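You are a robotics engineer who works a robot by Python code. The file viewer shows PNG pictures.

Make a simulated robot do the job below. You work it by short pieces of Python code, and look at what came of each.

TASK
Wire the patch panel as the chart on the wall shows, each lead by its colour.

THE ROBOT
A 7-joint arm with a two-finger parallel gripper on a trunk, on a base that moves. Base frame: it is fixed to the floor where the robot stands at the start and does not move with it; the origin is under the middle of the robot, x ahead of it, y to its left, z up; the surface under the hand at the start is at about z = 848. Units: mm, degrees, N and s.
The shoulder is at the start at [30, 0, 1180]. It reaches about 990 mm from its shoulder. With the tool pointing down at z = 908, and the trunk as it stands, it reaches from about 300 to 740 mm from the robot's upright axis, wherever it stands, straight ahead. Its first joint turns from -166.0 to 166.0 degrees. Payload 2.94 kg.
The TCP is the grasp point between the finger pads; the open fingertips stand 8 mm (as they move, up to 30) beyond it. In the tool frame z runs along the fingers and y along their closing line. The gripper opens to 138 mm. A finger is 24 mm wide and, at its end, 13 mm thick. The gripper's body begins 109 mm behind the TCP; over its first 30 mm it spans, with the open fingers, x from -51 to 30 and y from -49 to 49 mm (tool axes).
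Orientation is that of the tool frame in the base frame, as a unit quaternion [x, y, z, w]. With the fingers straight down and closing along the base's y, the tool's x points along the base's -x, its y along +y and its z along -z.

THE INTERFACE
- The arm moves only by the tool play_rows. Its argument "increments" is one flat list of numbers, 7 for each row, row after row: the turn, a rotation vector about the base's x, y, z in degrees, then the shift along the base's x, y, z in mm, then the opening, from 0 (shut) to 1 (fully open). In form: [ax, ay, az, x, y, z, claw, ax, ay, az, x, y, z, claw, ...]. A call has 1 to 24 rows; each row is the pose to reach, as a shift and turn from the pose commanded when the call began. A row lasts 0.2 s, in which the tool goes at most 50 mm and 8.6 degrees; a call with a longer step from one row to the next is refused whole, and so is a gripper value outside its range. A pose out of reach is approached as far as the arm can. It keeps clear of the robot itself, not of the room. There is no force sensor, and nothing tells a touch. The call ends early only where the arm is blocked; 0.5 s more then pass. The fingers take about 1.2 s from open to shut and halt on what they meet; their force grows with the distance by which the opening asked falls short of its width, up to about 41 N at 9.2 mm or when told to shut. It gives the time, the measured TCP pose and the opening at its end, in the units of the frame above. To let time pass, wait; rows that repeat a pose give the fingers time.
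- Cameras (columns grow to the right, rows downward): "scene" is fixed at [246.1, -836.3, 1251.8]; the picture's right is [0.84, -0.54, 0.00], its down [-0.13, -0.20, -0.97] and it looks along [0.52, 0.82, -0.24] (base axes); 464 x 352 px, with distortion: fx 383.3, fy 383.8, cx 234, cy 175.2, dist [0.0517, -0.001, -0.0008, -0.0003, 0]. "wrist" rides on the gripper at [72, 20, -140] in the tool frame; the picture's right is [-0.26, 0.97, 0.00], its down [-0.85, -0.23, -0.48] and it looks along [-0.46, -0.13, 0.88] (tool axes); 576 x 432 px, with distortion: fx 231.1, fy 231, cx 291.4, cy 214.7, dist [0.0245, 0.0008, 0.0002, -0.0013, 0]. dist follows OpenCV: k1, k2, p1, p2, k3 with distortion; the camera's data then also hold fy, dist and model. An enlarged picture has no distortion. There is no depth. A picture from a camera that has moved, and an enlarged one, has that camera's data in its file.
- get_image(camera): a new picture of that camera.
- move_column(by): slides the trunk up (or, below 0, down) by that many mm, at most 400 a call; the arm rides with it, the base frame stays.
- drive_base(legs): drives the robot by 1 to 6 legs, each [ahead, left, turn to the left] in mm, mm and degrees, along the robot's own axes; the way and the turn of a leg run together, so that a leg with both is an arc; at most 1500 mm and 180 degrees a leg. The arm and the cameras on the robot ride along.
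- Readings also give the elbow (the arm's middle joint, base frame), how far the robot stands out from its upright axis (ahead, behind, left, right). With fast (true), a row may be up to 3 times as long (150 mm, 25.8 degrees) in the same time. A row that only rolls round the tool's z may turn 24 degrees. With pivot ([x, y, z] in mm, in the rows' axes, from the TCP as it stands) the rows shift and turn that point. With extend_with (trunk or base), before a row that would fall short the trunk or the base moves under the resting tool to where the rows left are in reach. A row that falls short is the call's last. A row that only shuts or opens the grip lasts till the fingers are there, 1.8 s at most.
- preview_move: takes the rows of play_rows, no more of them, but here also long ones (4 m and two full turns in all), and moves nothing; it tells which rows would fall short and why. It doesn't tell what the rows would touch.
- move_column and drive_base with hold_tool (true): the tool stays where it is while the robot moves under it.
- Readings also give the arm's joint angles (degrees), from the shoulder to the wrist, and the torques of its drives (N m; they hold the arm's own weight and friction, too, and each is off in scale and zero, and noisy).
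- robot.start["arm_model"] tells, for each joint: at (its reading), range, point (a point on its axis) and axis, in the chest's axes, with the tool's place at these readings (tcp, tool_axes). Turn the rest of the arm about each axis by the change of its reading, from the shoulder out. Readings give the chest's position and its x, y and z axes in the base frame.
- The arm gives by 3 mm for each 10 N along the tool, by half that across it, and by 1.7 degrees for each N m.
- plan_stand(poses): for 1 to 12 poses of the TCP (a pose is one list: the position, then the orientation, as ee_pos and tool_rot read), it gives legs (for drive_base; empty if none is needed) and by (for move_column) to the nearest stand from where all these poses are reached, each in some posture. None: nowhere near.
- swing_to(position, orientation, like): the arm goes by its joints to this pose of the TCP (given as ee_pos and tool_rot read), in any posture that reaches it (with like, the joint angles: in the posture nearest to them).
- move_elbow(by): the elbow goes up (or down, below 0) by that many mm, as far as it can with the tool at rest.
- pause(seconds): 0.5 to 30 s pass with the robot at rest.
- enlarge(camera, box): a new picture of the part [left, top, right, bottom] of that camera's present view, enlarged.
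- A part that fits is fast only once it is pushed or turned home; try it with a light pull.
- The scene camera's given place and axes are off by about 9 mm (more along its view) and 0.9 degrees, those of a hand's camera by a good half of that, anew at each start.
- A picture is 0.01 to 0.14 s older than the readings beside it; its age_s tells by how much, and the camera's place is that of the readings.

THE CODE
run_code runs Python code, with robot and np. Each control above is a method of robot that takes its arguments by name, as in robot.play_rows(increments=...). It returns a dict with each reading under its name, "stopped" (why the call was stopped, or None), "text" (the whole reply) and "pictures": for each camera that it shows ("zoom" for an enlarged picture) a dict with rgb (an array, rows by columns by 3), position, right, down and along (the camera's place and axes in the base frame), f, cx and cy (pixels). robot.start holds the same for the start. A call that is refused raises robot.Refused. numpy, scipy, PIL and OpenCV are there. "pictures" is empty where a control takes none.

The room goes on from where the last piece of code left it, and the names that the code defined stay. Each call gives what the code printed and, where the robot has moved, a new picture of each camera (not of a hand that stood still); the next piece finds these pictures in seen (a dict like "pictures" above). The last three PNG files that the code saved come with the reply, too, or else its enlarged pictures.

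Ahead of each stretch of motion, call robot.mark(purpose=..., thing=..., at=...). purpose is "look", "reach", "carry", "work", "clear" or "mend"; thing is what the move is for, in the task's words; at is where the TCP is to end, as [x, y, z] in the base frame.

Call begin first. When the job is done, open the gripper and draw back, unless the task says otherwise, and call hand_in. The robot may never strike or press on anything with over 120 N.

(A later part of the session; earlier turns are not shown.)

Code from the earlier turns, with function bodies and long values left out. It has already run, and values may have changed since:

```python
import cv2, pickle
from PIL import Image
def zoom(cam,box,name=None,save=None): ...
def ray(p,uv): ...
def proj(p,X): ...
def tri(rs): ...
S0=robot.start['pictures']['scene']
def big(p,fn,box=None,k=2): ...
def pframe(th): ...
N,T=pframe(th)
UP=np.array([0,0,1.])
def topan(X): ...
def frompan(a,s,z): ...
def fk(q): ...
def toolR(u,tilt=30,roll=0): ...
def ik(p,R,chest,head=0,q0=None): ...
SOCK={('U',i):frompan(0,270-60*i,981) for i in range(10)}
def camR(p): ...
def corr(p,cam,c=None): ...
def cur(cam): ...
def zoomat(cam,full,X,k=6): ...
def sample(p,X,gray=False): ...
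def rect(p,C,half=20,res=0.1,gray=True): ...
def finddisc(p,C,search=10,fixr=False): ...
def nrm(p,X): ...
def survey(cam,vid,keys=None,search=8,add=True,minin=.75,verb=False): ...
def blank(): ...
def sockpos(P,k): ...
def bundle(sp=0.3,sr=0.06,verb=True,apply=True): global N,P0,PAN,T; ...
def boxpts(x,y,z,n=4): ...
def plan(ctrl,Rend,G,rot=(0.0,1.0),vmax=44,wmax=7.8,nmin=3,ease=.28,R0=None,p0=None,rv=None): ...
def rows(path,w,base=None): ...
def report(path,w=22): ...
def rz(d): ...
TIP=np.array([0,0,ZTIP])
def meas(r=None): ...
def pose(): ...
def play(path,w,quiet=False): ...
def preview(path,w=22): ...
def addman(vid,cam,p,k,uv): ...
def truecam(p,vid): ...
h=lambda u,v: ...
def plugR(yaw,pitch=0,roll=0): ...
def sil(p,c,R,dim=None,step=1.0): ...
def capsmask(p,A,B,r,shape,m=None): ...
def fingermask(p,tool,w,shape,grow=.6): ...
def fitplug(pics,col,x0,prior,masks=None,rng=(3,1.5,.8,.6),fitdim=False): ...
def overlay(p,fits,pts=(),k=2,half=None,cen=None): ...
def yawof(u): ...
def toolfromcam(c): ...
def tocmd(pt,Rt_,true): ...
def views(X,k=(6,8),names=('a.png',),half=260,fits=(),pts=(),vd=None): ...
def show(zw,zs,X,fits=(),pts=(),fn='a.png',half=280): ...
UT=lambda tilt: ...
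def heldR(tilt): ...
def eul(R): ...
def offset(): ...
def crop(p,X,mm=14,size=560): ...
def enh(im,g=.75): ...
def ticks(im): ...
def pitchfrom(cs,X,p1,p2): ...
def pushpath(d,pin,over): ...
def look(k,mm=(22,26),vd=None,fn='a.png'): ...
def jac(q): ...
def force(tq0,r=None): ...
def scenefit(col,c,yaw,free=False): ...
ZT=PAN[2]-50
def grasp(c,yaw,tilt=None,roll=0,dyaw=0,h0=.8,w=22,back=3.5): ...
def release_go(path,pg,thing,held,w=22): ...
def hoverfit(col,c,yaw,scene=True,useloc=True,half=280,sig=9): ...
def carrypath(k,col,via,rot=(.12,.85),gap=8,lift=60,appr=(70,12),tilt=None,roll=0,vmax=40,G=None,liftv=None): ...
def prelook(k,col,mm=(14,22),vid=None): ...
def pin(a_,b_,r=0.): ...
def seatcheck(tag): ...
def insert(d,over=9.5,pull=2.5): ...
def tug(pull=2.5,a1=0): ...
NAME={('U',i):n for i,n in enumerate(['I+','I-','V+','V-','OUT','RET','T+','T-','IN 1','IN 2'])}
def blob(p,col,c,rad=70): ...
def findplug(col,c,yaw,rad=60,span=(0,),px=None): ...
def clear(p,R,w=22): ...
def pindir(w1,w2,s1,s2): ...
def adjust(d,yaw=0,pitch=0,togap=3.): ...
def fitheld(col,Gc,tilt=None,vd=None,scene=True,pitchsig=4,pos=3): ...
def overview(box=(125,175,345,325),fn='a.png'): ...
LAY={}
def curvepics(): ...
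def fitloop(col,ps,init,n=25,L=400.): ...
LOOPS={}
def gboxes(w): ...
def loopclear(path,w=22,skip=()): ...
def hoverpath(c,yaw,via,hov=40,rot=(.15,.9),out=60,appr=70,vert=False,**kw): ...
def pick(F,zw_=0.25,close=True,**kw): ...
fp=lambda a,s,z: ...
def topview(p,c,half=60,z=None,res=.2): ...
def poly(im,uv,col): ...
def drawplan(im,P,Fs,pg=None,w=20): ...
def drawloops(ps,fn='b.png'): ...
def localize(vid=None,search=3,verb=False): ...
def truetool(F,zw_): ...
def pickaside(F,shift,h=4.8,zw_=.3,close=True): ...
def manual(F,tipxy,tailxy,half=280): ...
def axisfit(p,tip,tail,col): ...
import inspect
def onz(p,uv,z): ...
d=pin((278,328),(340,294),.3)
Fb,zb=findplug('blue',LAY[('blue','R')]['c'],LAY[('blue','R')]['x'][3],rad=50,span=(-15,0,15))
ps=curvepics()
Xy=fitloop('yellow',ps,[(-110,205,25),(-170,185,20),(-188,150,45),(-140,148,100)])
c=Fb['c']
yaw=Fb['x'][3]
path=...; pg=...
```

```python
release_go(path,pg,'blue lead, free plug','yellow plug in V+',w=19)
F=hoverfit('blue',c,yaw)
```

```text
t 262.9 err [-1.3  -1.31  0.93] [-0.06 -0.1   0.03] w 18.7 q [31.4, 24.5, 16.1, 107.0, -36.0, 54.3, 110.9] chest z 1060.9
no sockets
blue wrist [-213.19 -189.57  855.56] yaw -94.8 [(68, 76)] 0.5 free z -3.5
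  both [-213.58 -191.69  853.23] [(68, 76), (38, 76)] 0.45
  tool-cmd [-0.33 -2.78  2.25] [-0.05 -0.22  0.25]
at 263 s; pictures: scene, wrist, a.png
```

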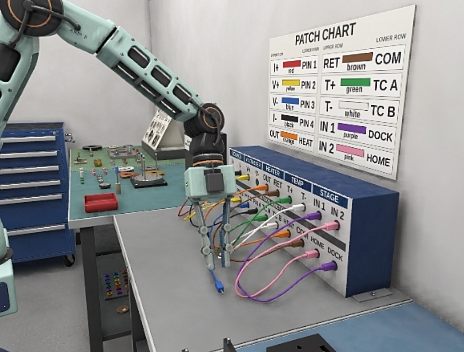

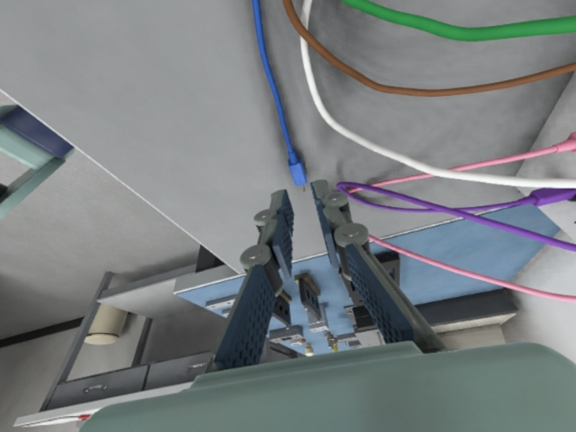

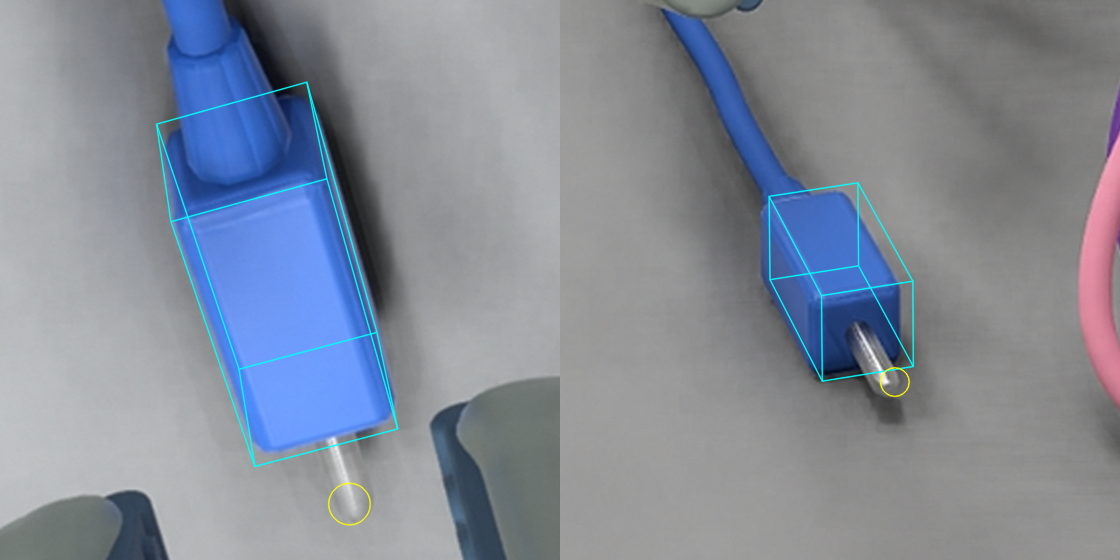

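```python
r=pick(F,zw_=.5,w=19)
full,zw2,zs2=views(F['c'],vd=np.zeros(6));show(zw2,zs2,F['c'],[])
LOOPS.pop('blue',None);LOOPS.pop('plugU1',None)
path=carrypath(('U',3),'blue',[(-282,-90,ZT+70),(-275,20,ZT+140),(-205,85,ZT+170)],appr=(75,8),rot=(.15,.8),liftv=(-12,10,40))
loopclear(path[1:],12);preview(path,0)
```

```text
4 rows; clearance (panel,table): {'body': [155.0, 122.0], 'wrist': [157.0, 182.0], 'cam': [166.0, 117.0], 'fing': [173.0, -1.0]}
dz -0.63 G [-1.77 -0.   29.96]
t 264.7 err [-0.74 -2.82  0.86] [ 0.06 -0.36  0.03] w 12.1 q [30.9, 28.6, 15.5, 108.4, -39.4, 50.2, 115.2] chest z 1061.1
19 rows; clearance (panel,table): {'body': [90.0, 131.0], 'wrist': [160.0, 191.0], 'cam': [167.0, 126.0], 'fing': [25.0, 8.0]}
[[-216.0, -183.0, 13.0], [-229.0, -168.0, 35.0], [-247.0, -138.0, 55.0], [-262.0, -107.0, 69.0], [-270.0, -80.0, 81.0], [-274.0, -57.0, 93.0], [-275.0, -36.0, 105.0], [-273.0, -17.0, 116.0], [-269.0, 2.0, 127.0], [-261.0, 20.0, 138.0], [-250.0, 37.0, 147.0], [-234.0, 53.0, 154.0], [-213.0, 67.0, 158.0], [-187.0, 78.0, 157.0], [-152.0, 86.0, 152.0], [-113.0, 90.0, 145.0], [-74.0, 91.0, 139.0], [-45.0, 92.0, 135.0], [-35.0, 92.0, 134.0]]
loops {'green': (68, 0, 'fing'), 'orange': (37, 17, 'fing'), 'white': (33, 0, 'fing'), 'brown': (52, 0, 'fing'), 'purple': (39, 0, 'tip'), 'pink': (70, 0, 'tip'), 'black': (76, 17, 'tip'), 'red': (135, 14, 'tip'), 'yellow': (32, 15, 'tip')}
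every row is in reach
at 265 s; pictures: scene, wrist, a.png
```

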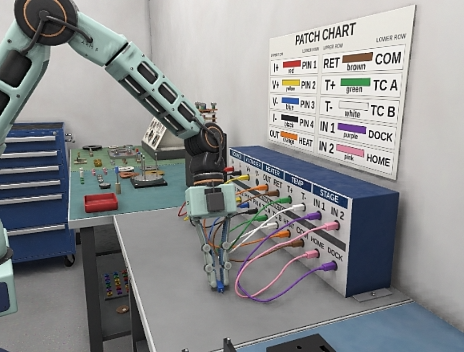

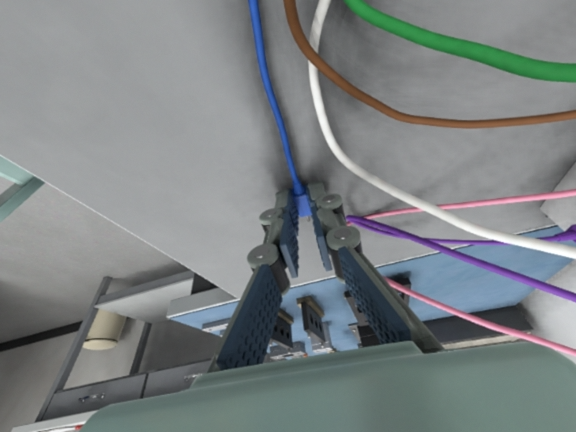

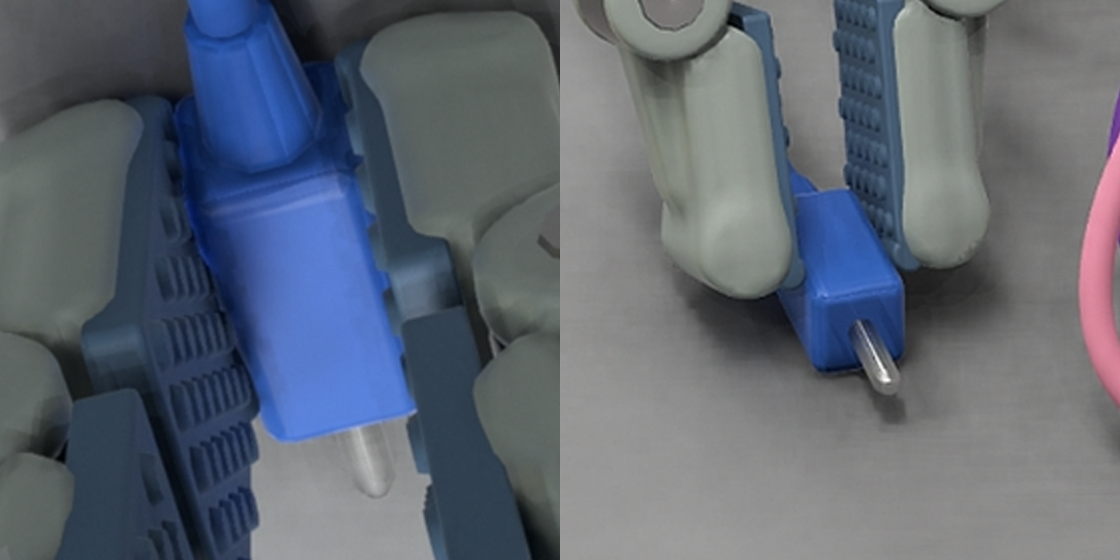

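```python
OFFI=np.array([-.3,-1.5,1.5])
robot.mark(purpose='carry',thing='blue lead to V-',at=path[-1][0].tolist())
play(path,0);prelook(('U',3),'blue')
```

```text
t 269.0 err [-0.63 -0.75  0.63] [ 0.19 -0.01  0.1 ] w 12.1 q [18.5, 27.8, 26.6, 87.2, -22.8, 47.7, 25.5] chest z 1060.4
localized with 19 d [-1.    0.03  1.21  0.01  0.12 -0.03] rms 0.35
held blue G [-1.85  1.46 29.91] rot [-0.81  0.11 -0.01] [(13, 76), (0, 76)] 0.54
apex by body fit [-8.82  1.18  0.6 ] px [[317. 321.]] [[310. 265.]]
tool-cmd [-0.66 -1.4   1.98] [ 0.18 -0.    0.12]
at 269 s; pictures: scene, wrist, a.png
```

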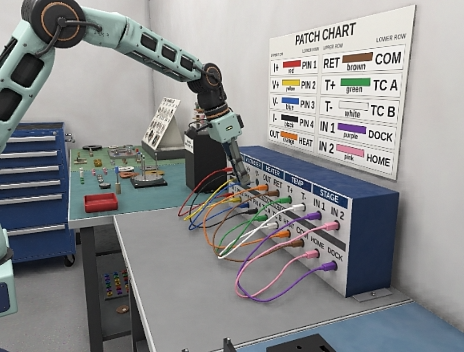

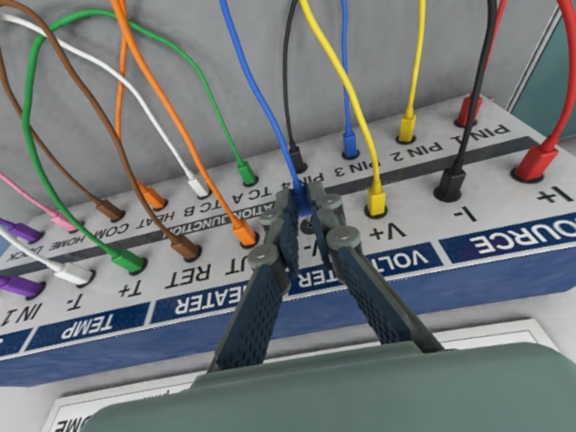

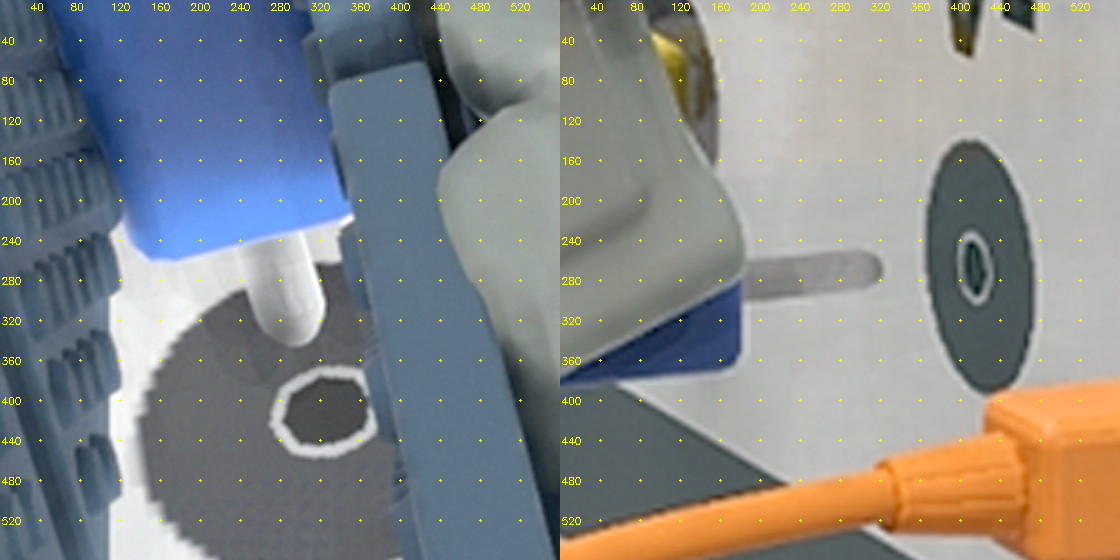

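```python
d=pin((299,338),(322,269),.3)
if abs(d[1])<2.5 and abs(d[2])<2.5 and -10<d[0]<-4: insert(d)
```

```text
apex-socket [-7.91  0.09  0.67] miss 0.19 in tool [-27.31  -0.01  40.08]
t 270.6 err [-9.43  0.46  1.6 ] [0.16 0.92 0.08] w 12.1 q [17.0, 32.6, 25.9, 79.7, -23.2, 51.6, 24.2] chest z 1057.7
localized with 17 d [-1.65  0.32  0.66  0.03 -0.08 -0.04] rms 0.34
held blue G [-1.87  2.12 29.95] rot [-0.09 -0.    0.05] [(13, 76), (0, 76)] 0.63
pressed face by apex [ 0.47  0.1  -0.26] face by body [ 0.09  2.18 -0.17] force [11.33 -0.05  0.06]
t 271.3 err [ 1.98 -1.55 -0.3 ] [ 0.16 -0.36  0.1 ] w 12.1 q [17.3, 30.9, 25.7, 82.5, -23.4, 48.9, 24.8] chest z 1059.2
localized with 17 d [-0.73  0.02  0.81  0.11 -0.01 -0.06] rms 0.29
held blue G [-1.89  1.55 29.89] rot [-0.37  0.17 -0.01] [(14, 76), (0, 76)] 0.56
pulled face by apex [ 0.43  0.1  -0.07] face by body [ 0.04  1.54 -0.21] force [-5.22  0.26  1.44]
HOLDS
at 271 s; pictures: scene, wrist, a.png
```

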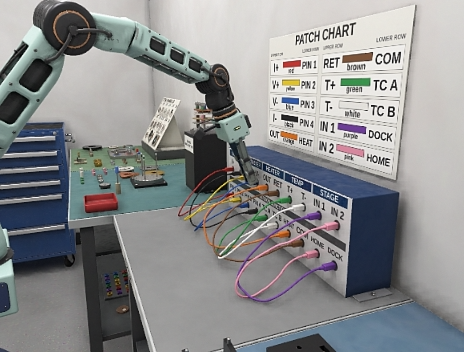

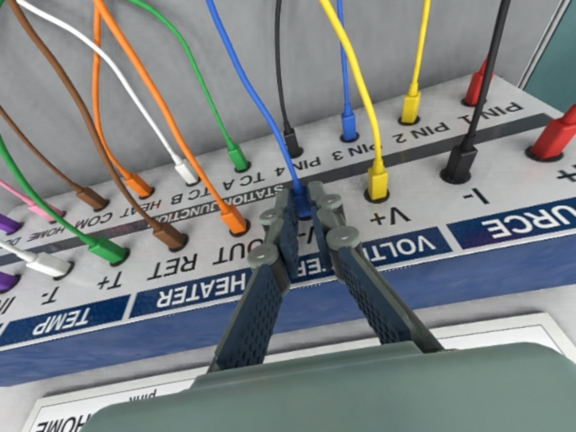

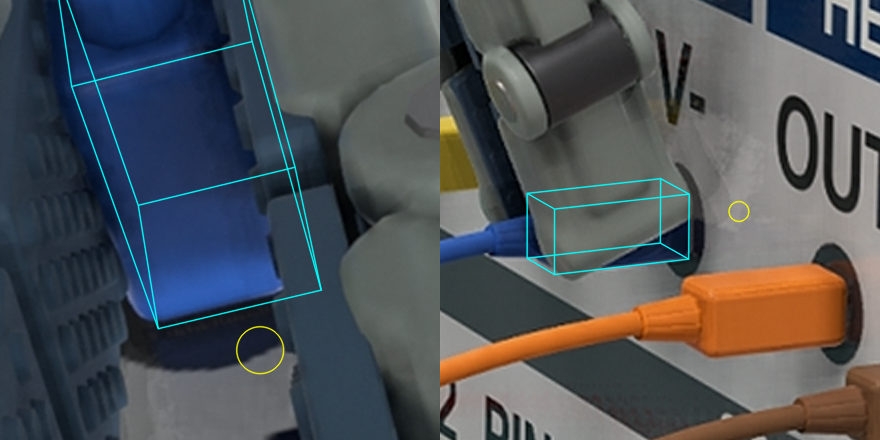

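```python
pc,Rc=pose();t0=pc+Rc@TIP
path=plan([t0-Rc[:,2]*60,fp(-130,80,240),fp(-270,50,270)],Rc,TIP,vmax=40);report(path,60)
ws=np.interp(np.arange(len(path)),[0,2,len(path)-1],[19,19,138]);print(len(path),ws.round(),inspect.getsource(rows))
preview(path,19)
robot.mark(purpose='clear',thing='blue plug in V-',at=path[-1][0].tolist())
play([pose()],19,quiet=True);r=play(path,ws)
p=overview((160,140,360,310),'b.png')
```

```text
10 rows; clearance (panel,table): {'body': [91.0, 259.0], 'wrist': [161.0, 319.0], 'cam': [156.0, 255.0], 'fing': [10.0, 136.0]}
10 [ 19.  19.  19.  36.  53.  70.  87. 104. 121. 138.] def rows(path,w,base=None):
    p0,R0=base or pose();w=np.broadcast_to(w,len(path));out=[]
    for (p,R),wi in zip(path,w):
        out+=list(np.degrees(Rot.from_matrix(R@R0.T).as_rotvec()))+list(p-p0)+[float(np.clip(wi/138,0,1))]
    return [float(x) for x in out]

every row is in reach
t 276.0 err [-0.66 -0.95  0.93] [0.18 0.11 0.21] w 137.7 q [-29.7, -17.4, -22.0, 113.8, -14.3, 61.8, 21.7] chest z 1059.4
at 276 s; pictures: scene, wrist, b.png
```

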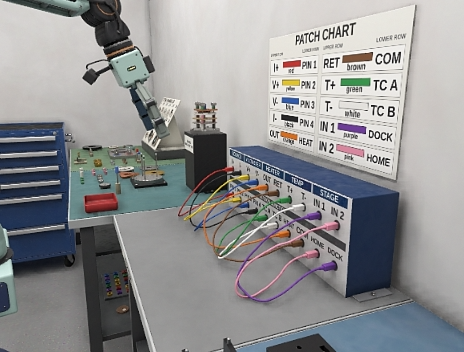

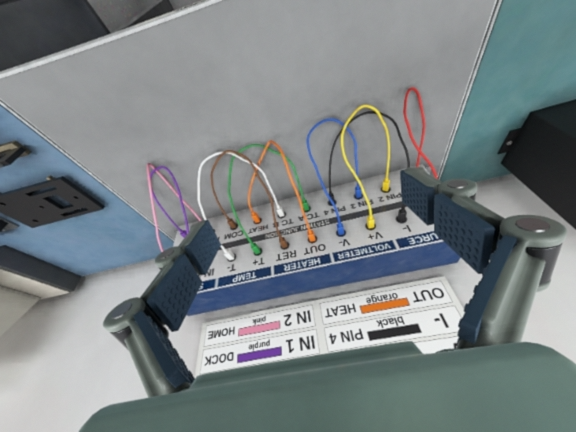

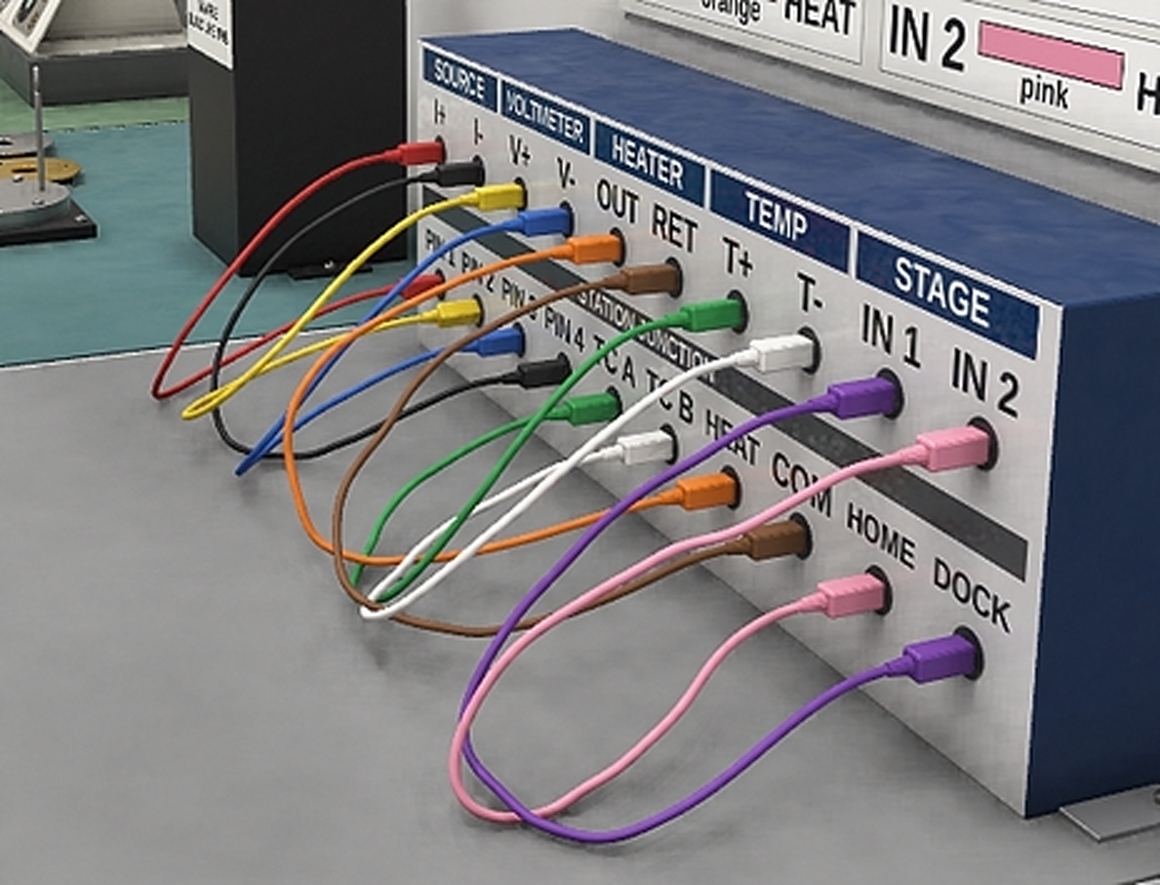

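```python
from PIL import ImageDraw
import itertools
def tile(k):
    X=SOCK[k]-N*13;z=corr(zoomat('scene',S0,X,6),'scene');uv=proj(z,X)[0];sc=z['f']/np.dot(X-z['position'],z['along']);hw=26*sc;hh=17*sc;W=280;H_=int(W*17/26)
    M=np.array([[W/(2*hw),0,W/2-uv[0]*W/(2*hw)],[0,W/(2*hw),H_/2-uv[1]*W/(2*hw)]]);im=cv2.warpAffine(z['rgb'],M,(W,H_),flags=cv2.INTER_CUBIC)
    for a_ in(-26,0):
        P_=proj(z,np.array([SOCK[k]+N*a_+T*ds+UP*dz for ds,dz in[(-6,6),(-6,-6)]]))@M[:,:2].T+M[:,2]
        cv2.line(im,tuple(np.round(P_[0]).astype(int)),tuple(np.round(P_[1]).astype(int)),(0,255,255),1)
    cv2.putText(im,NAME[k],(4,16),0,.55,(255,255,0),2);return im
ims=[tile((r_,i)) for r_ in'UL' for i in range(10)]
Image.fromarray(np.concatenate([np.concatenate(ims[j*4:j*4+4],1) for j in range(5)],0)).save('a.png')
z=zoom('scene',[262,0,432,185]);big(z,'b.png')
```

```text
at 276 s; pictures: a.png, b.png
```

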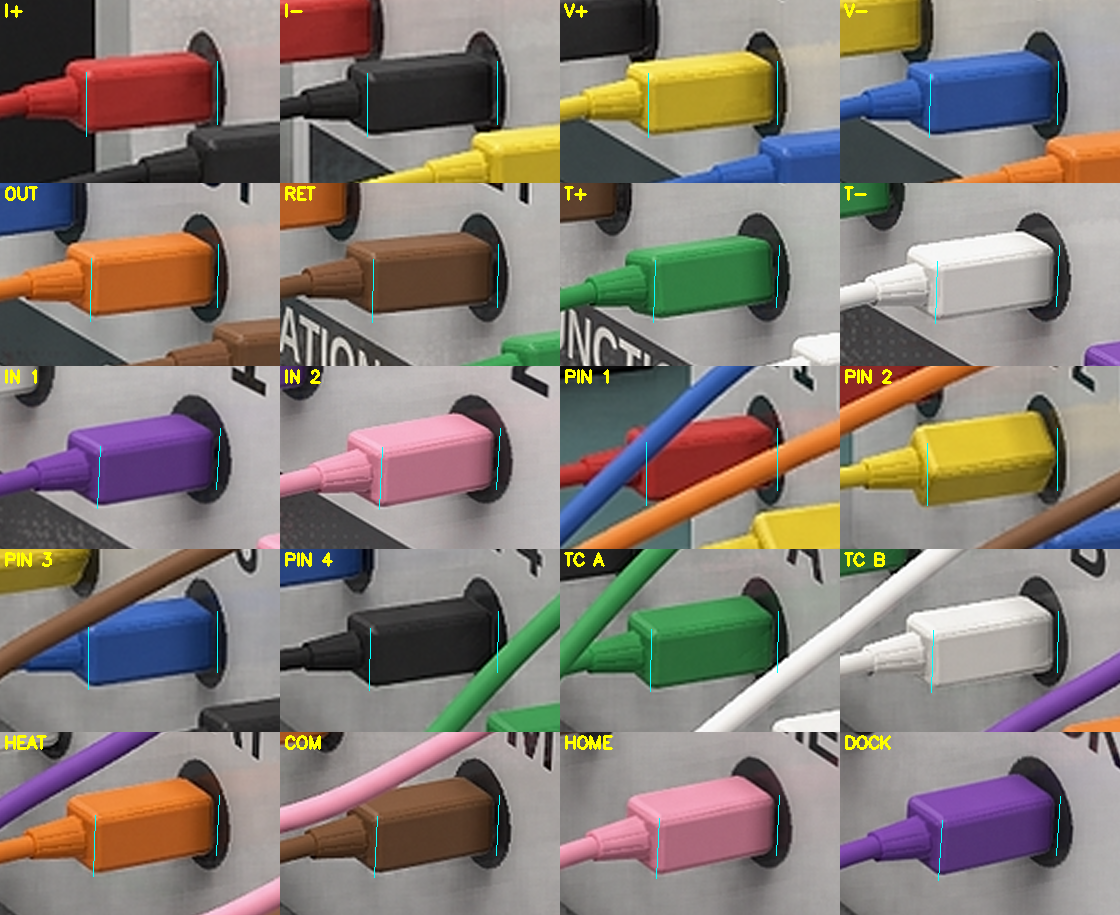

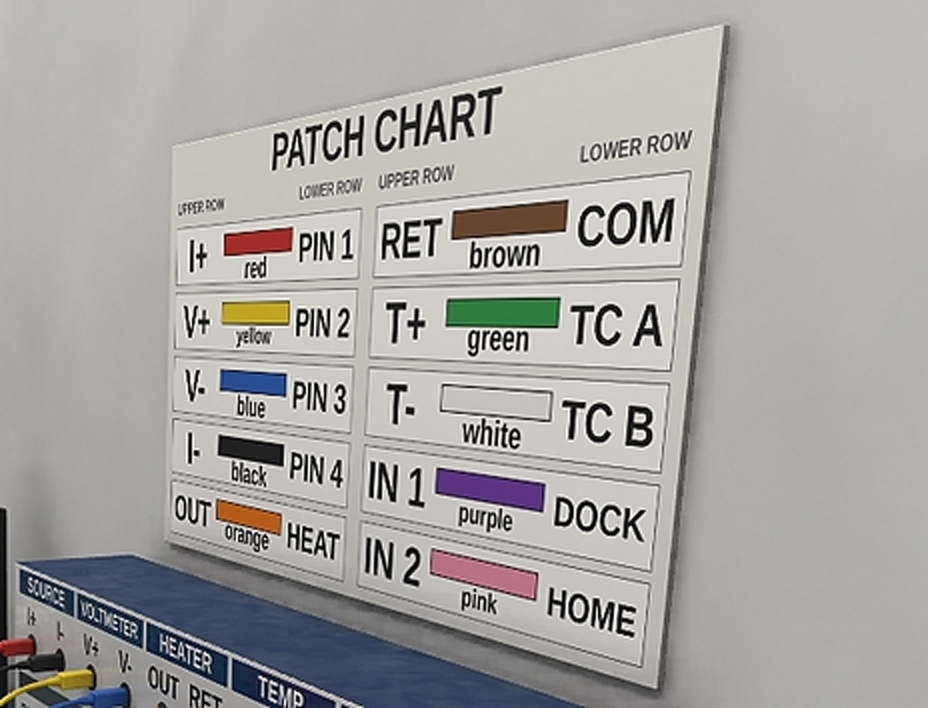

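Request:
hand_in()

```text
Handed in.
```

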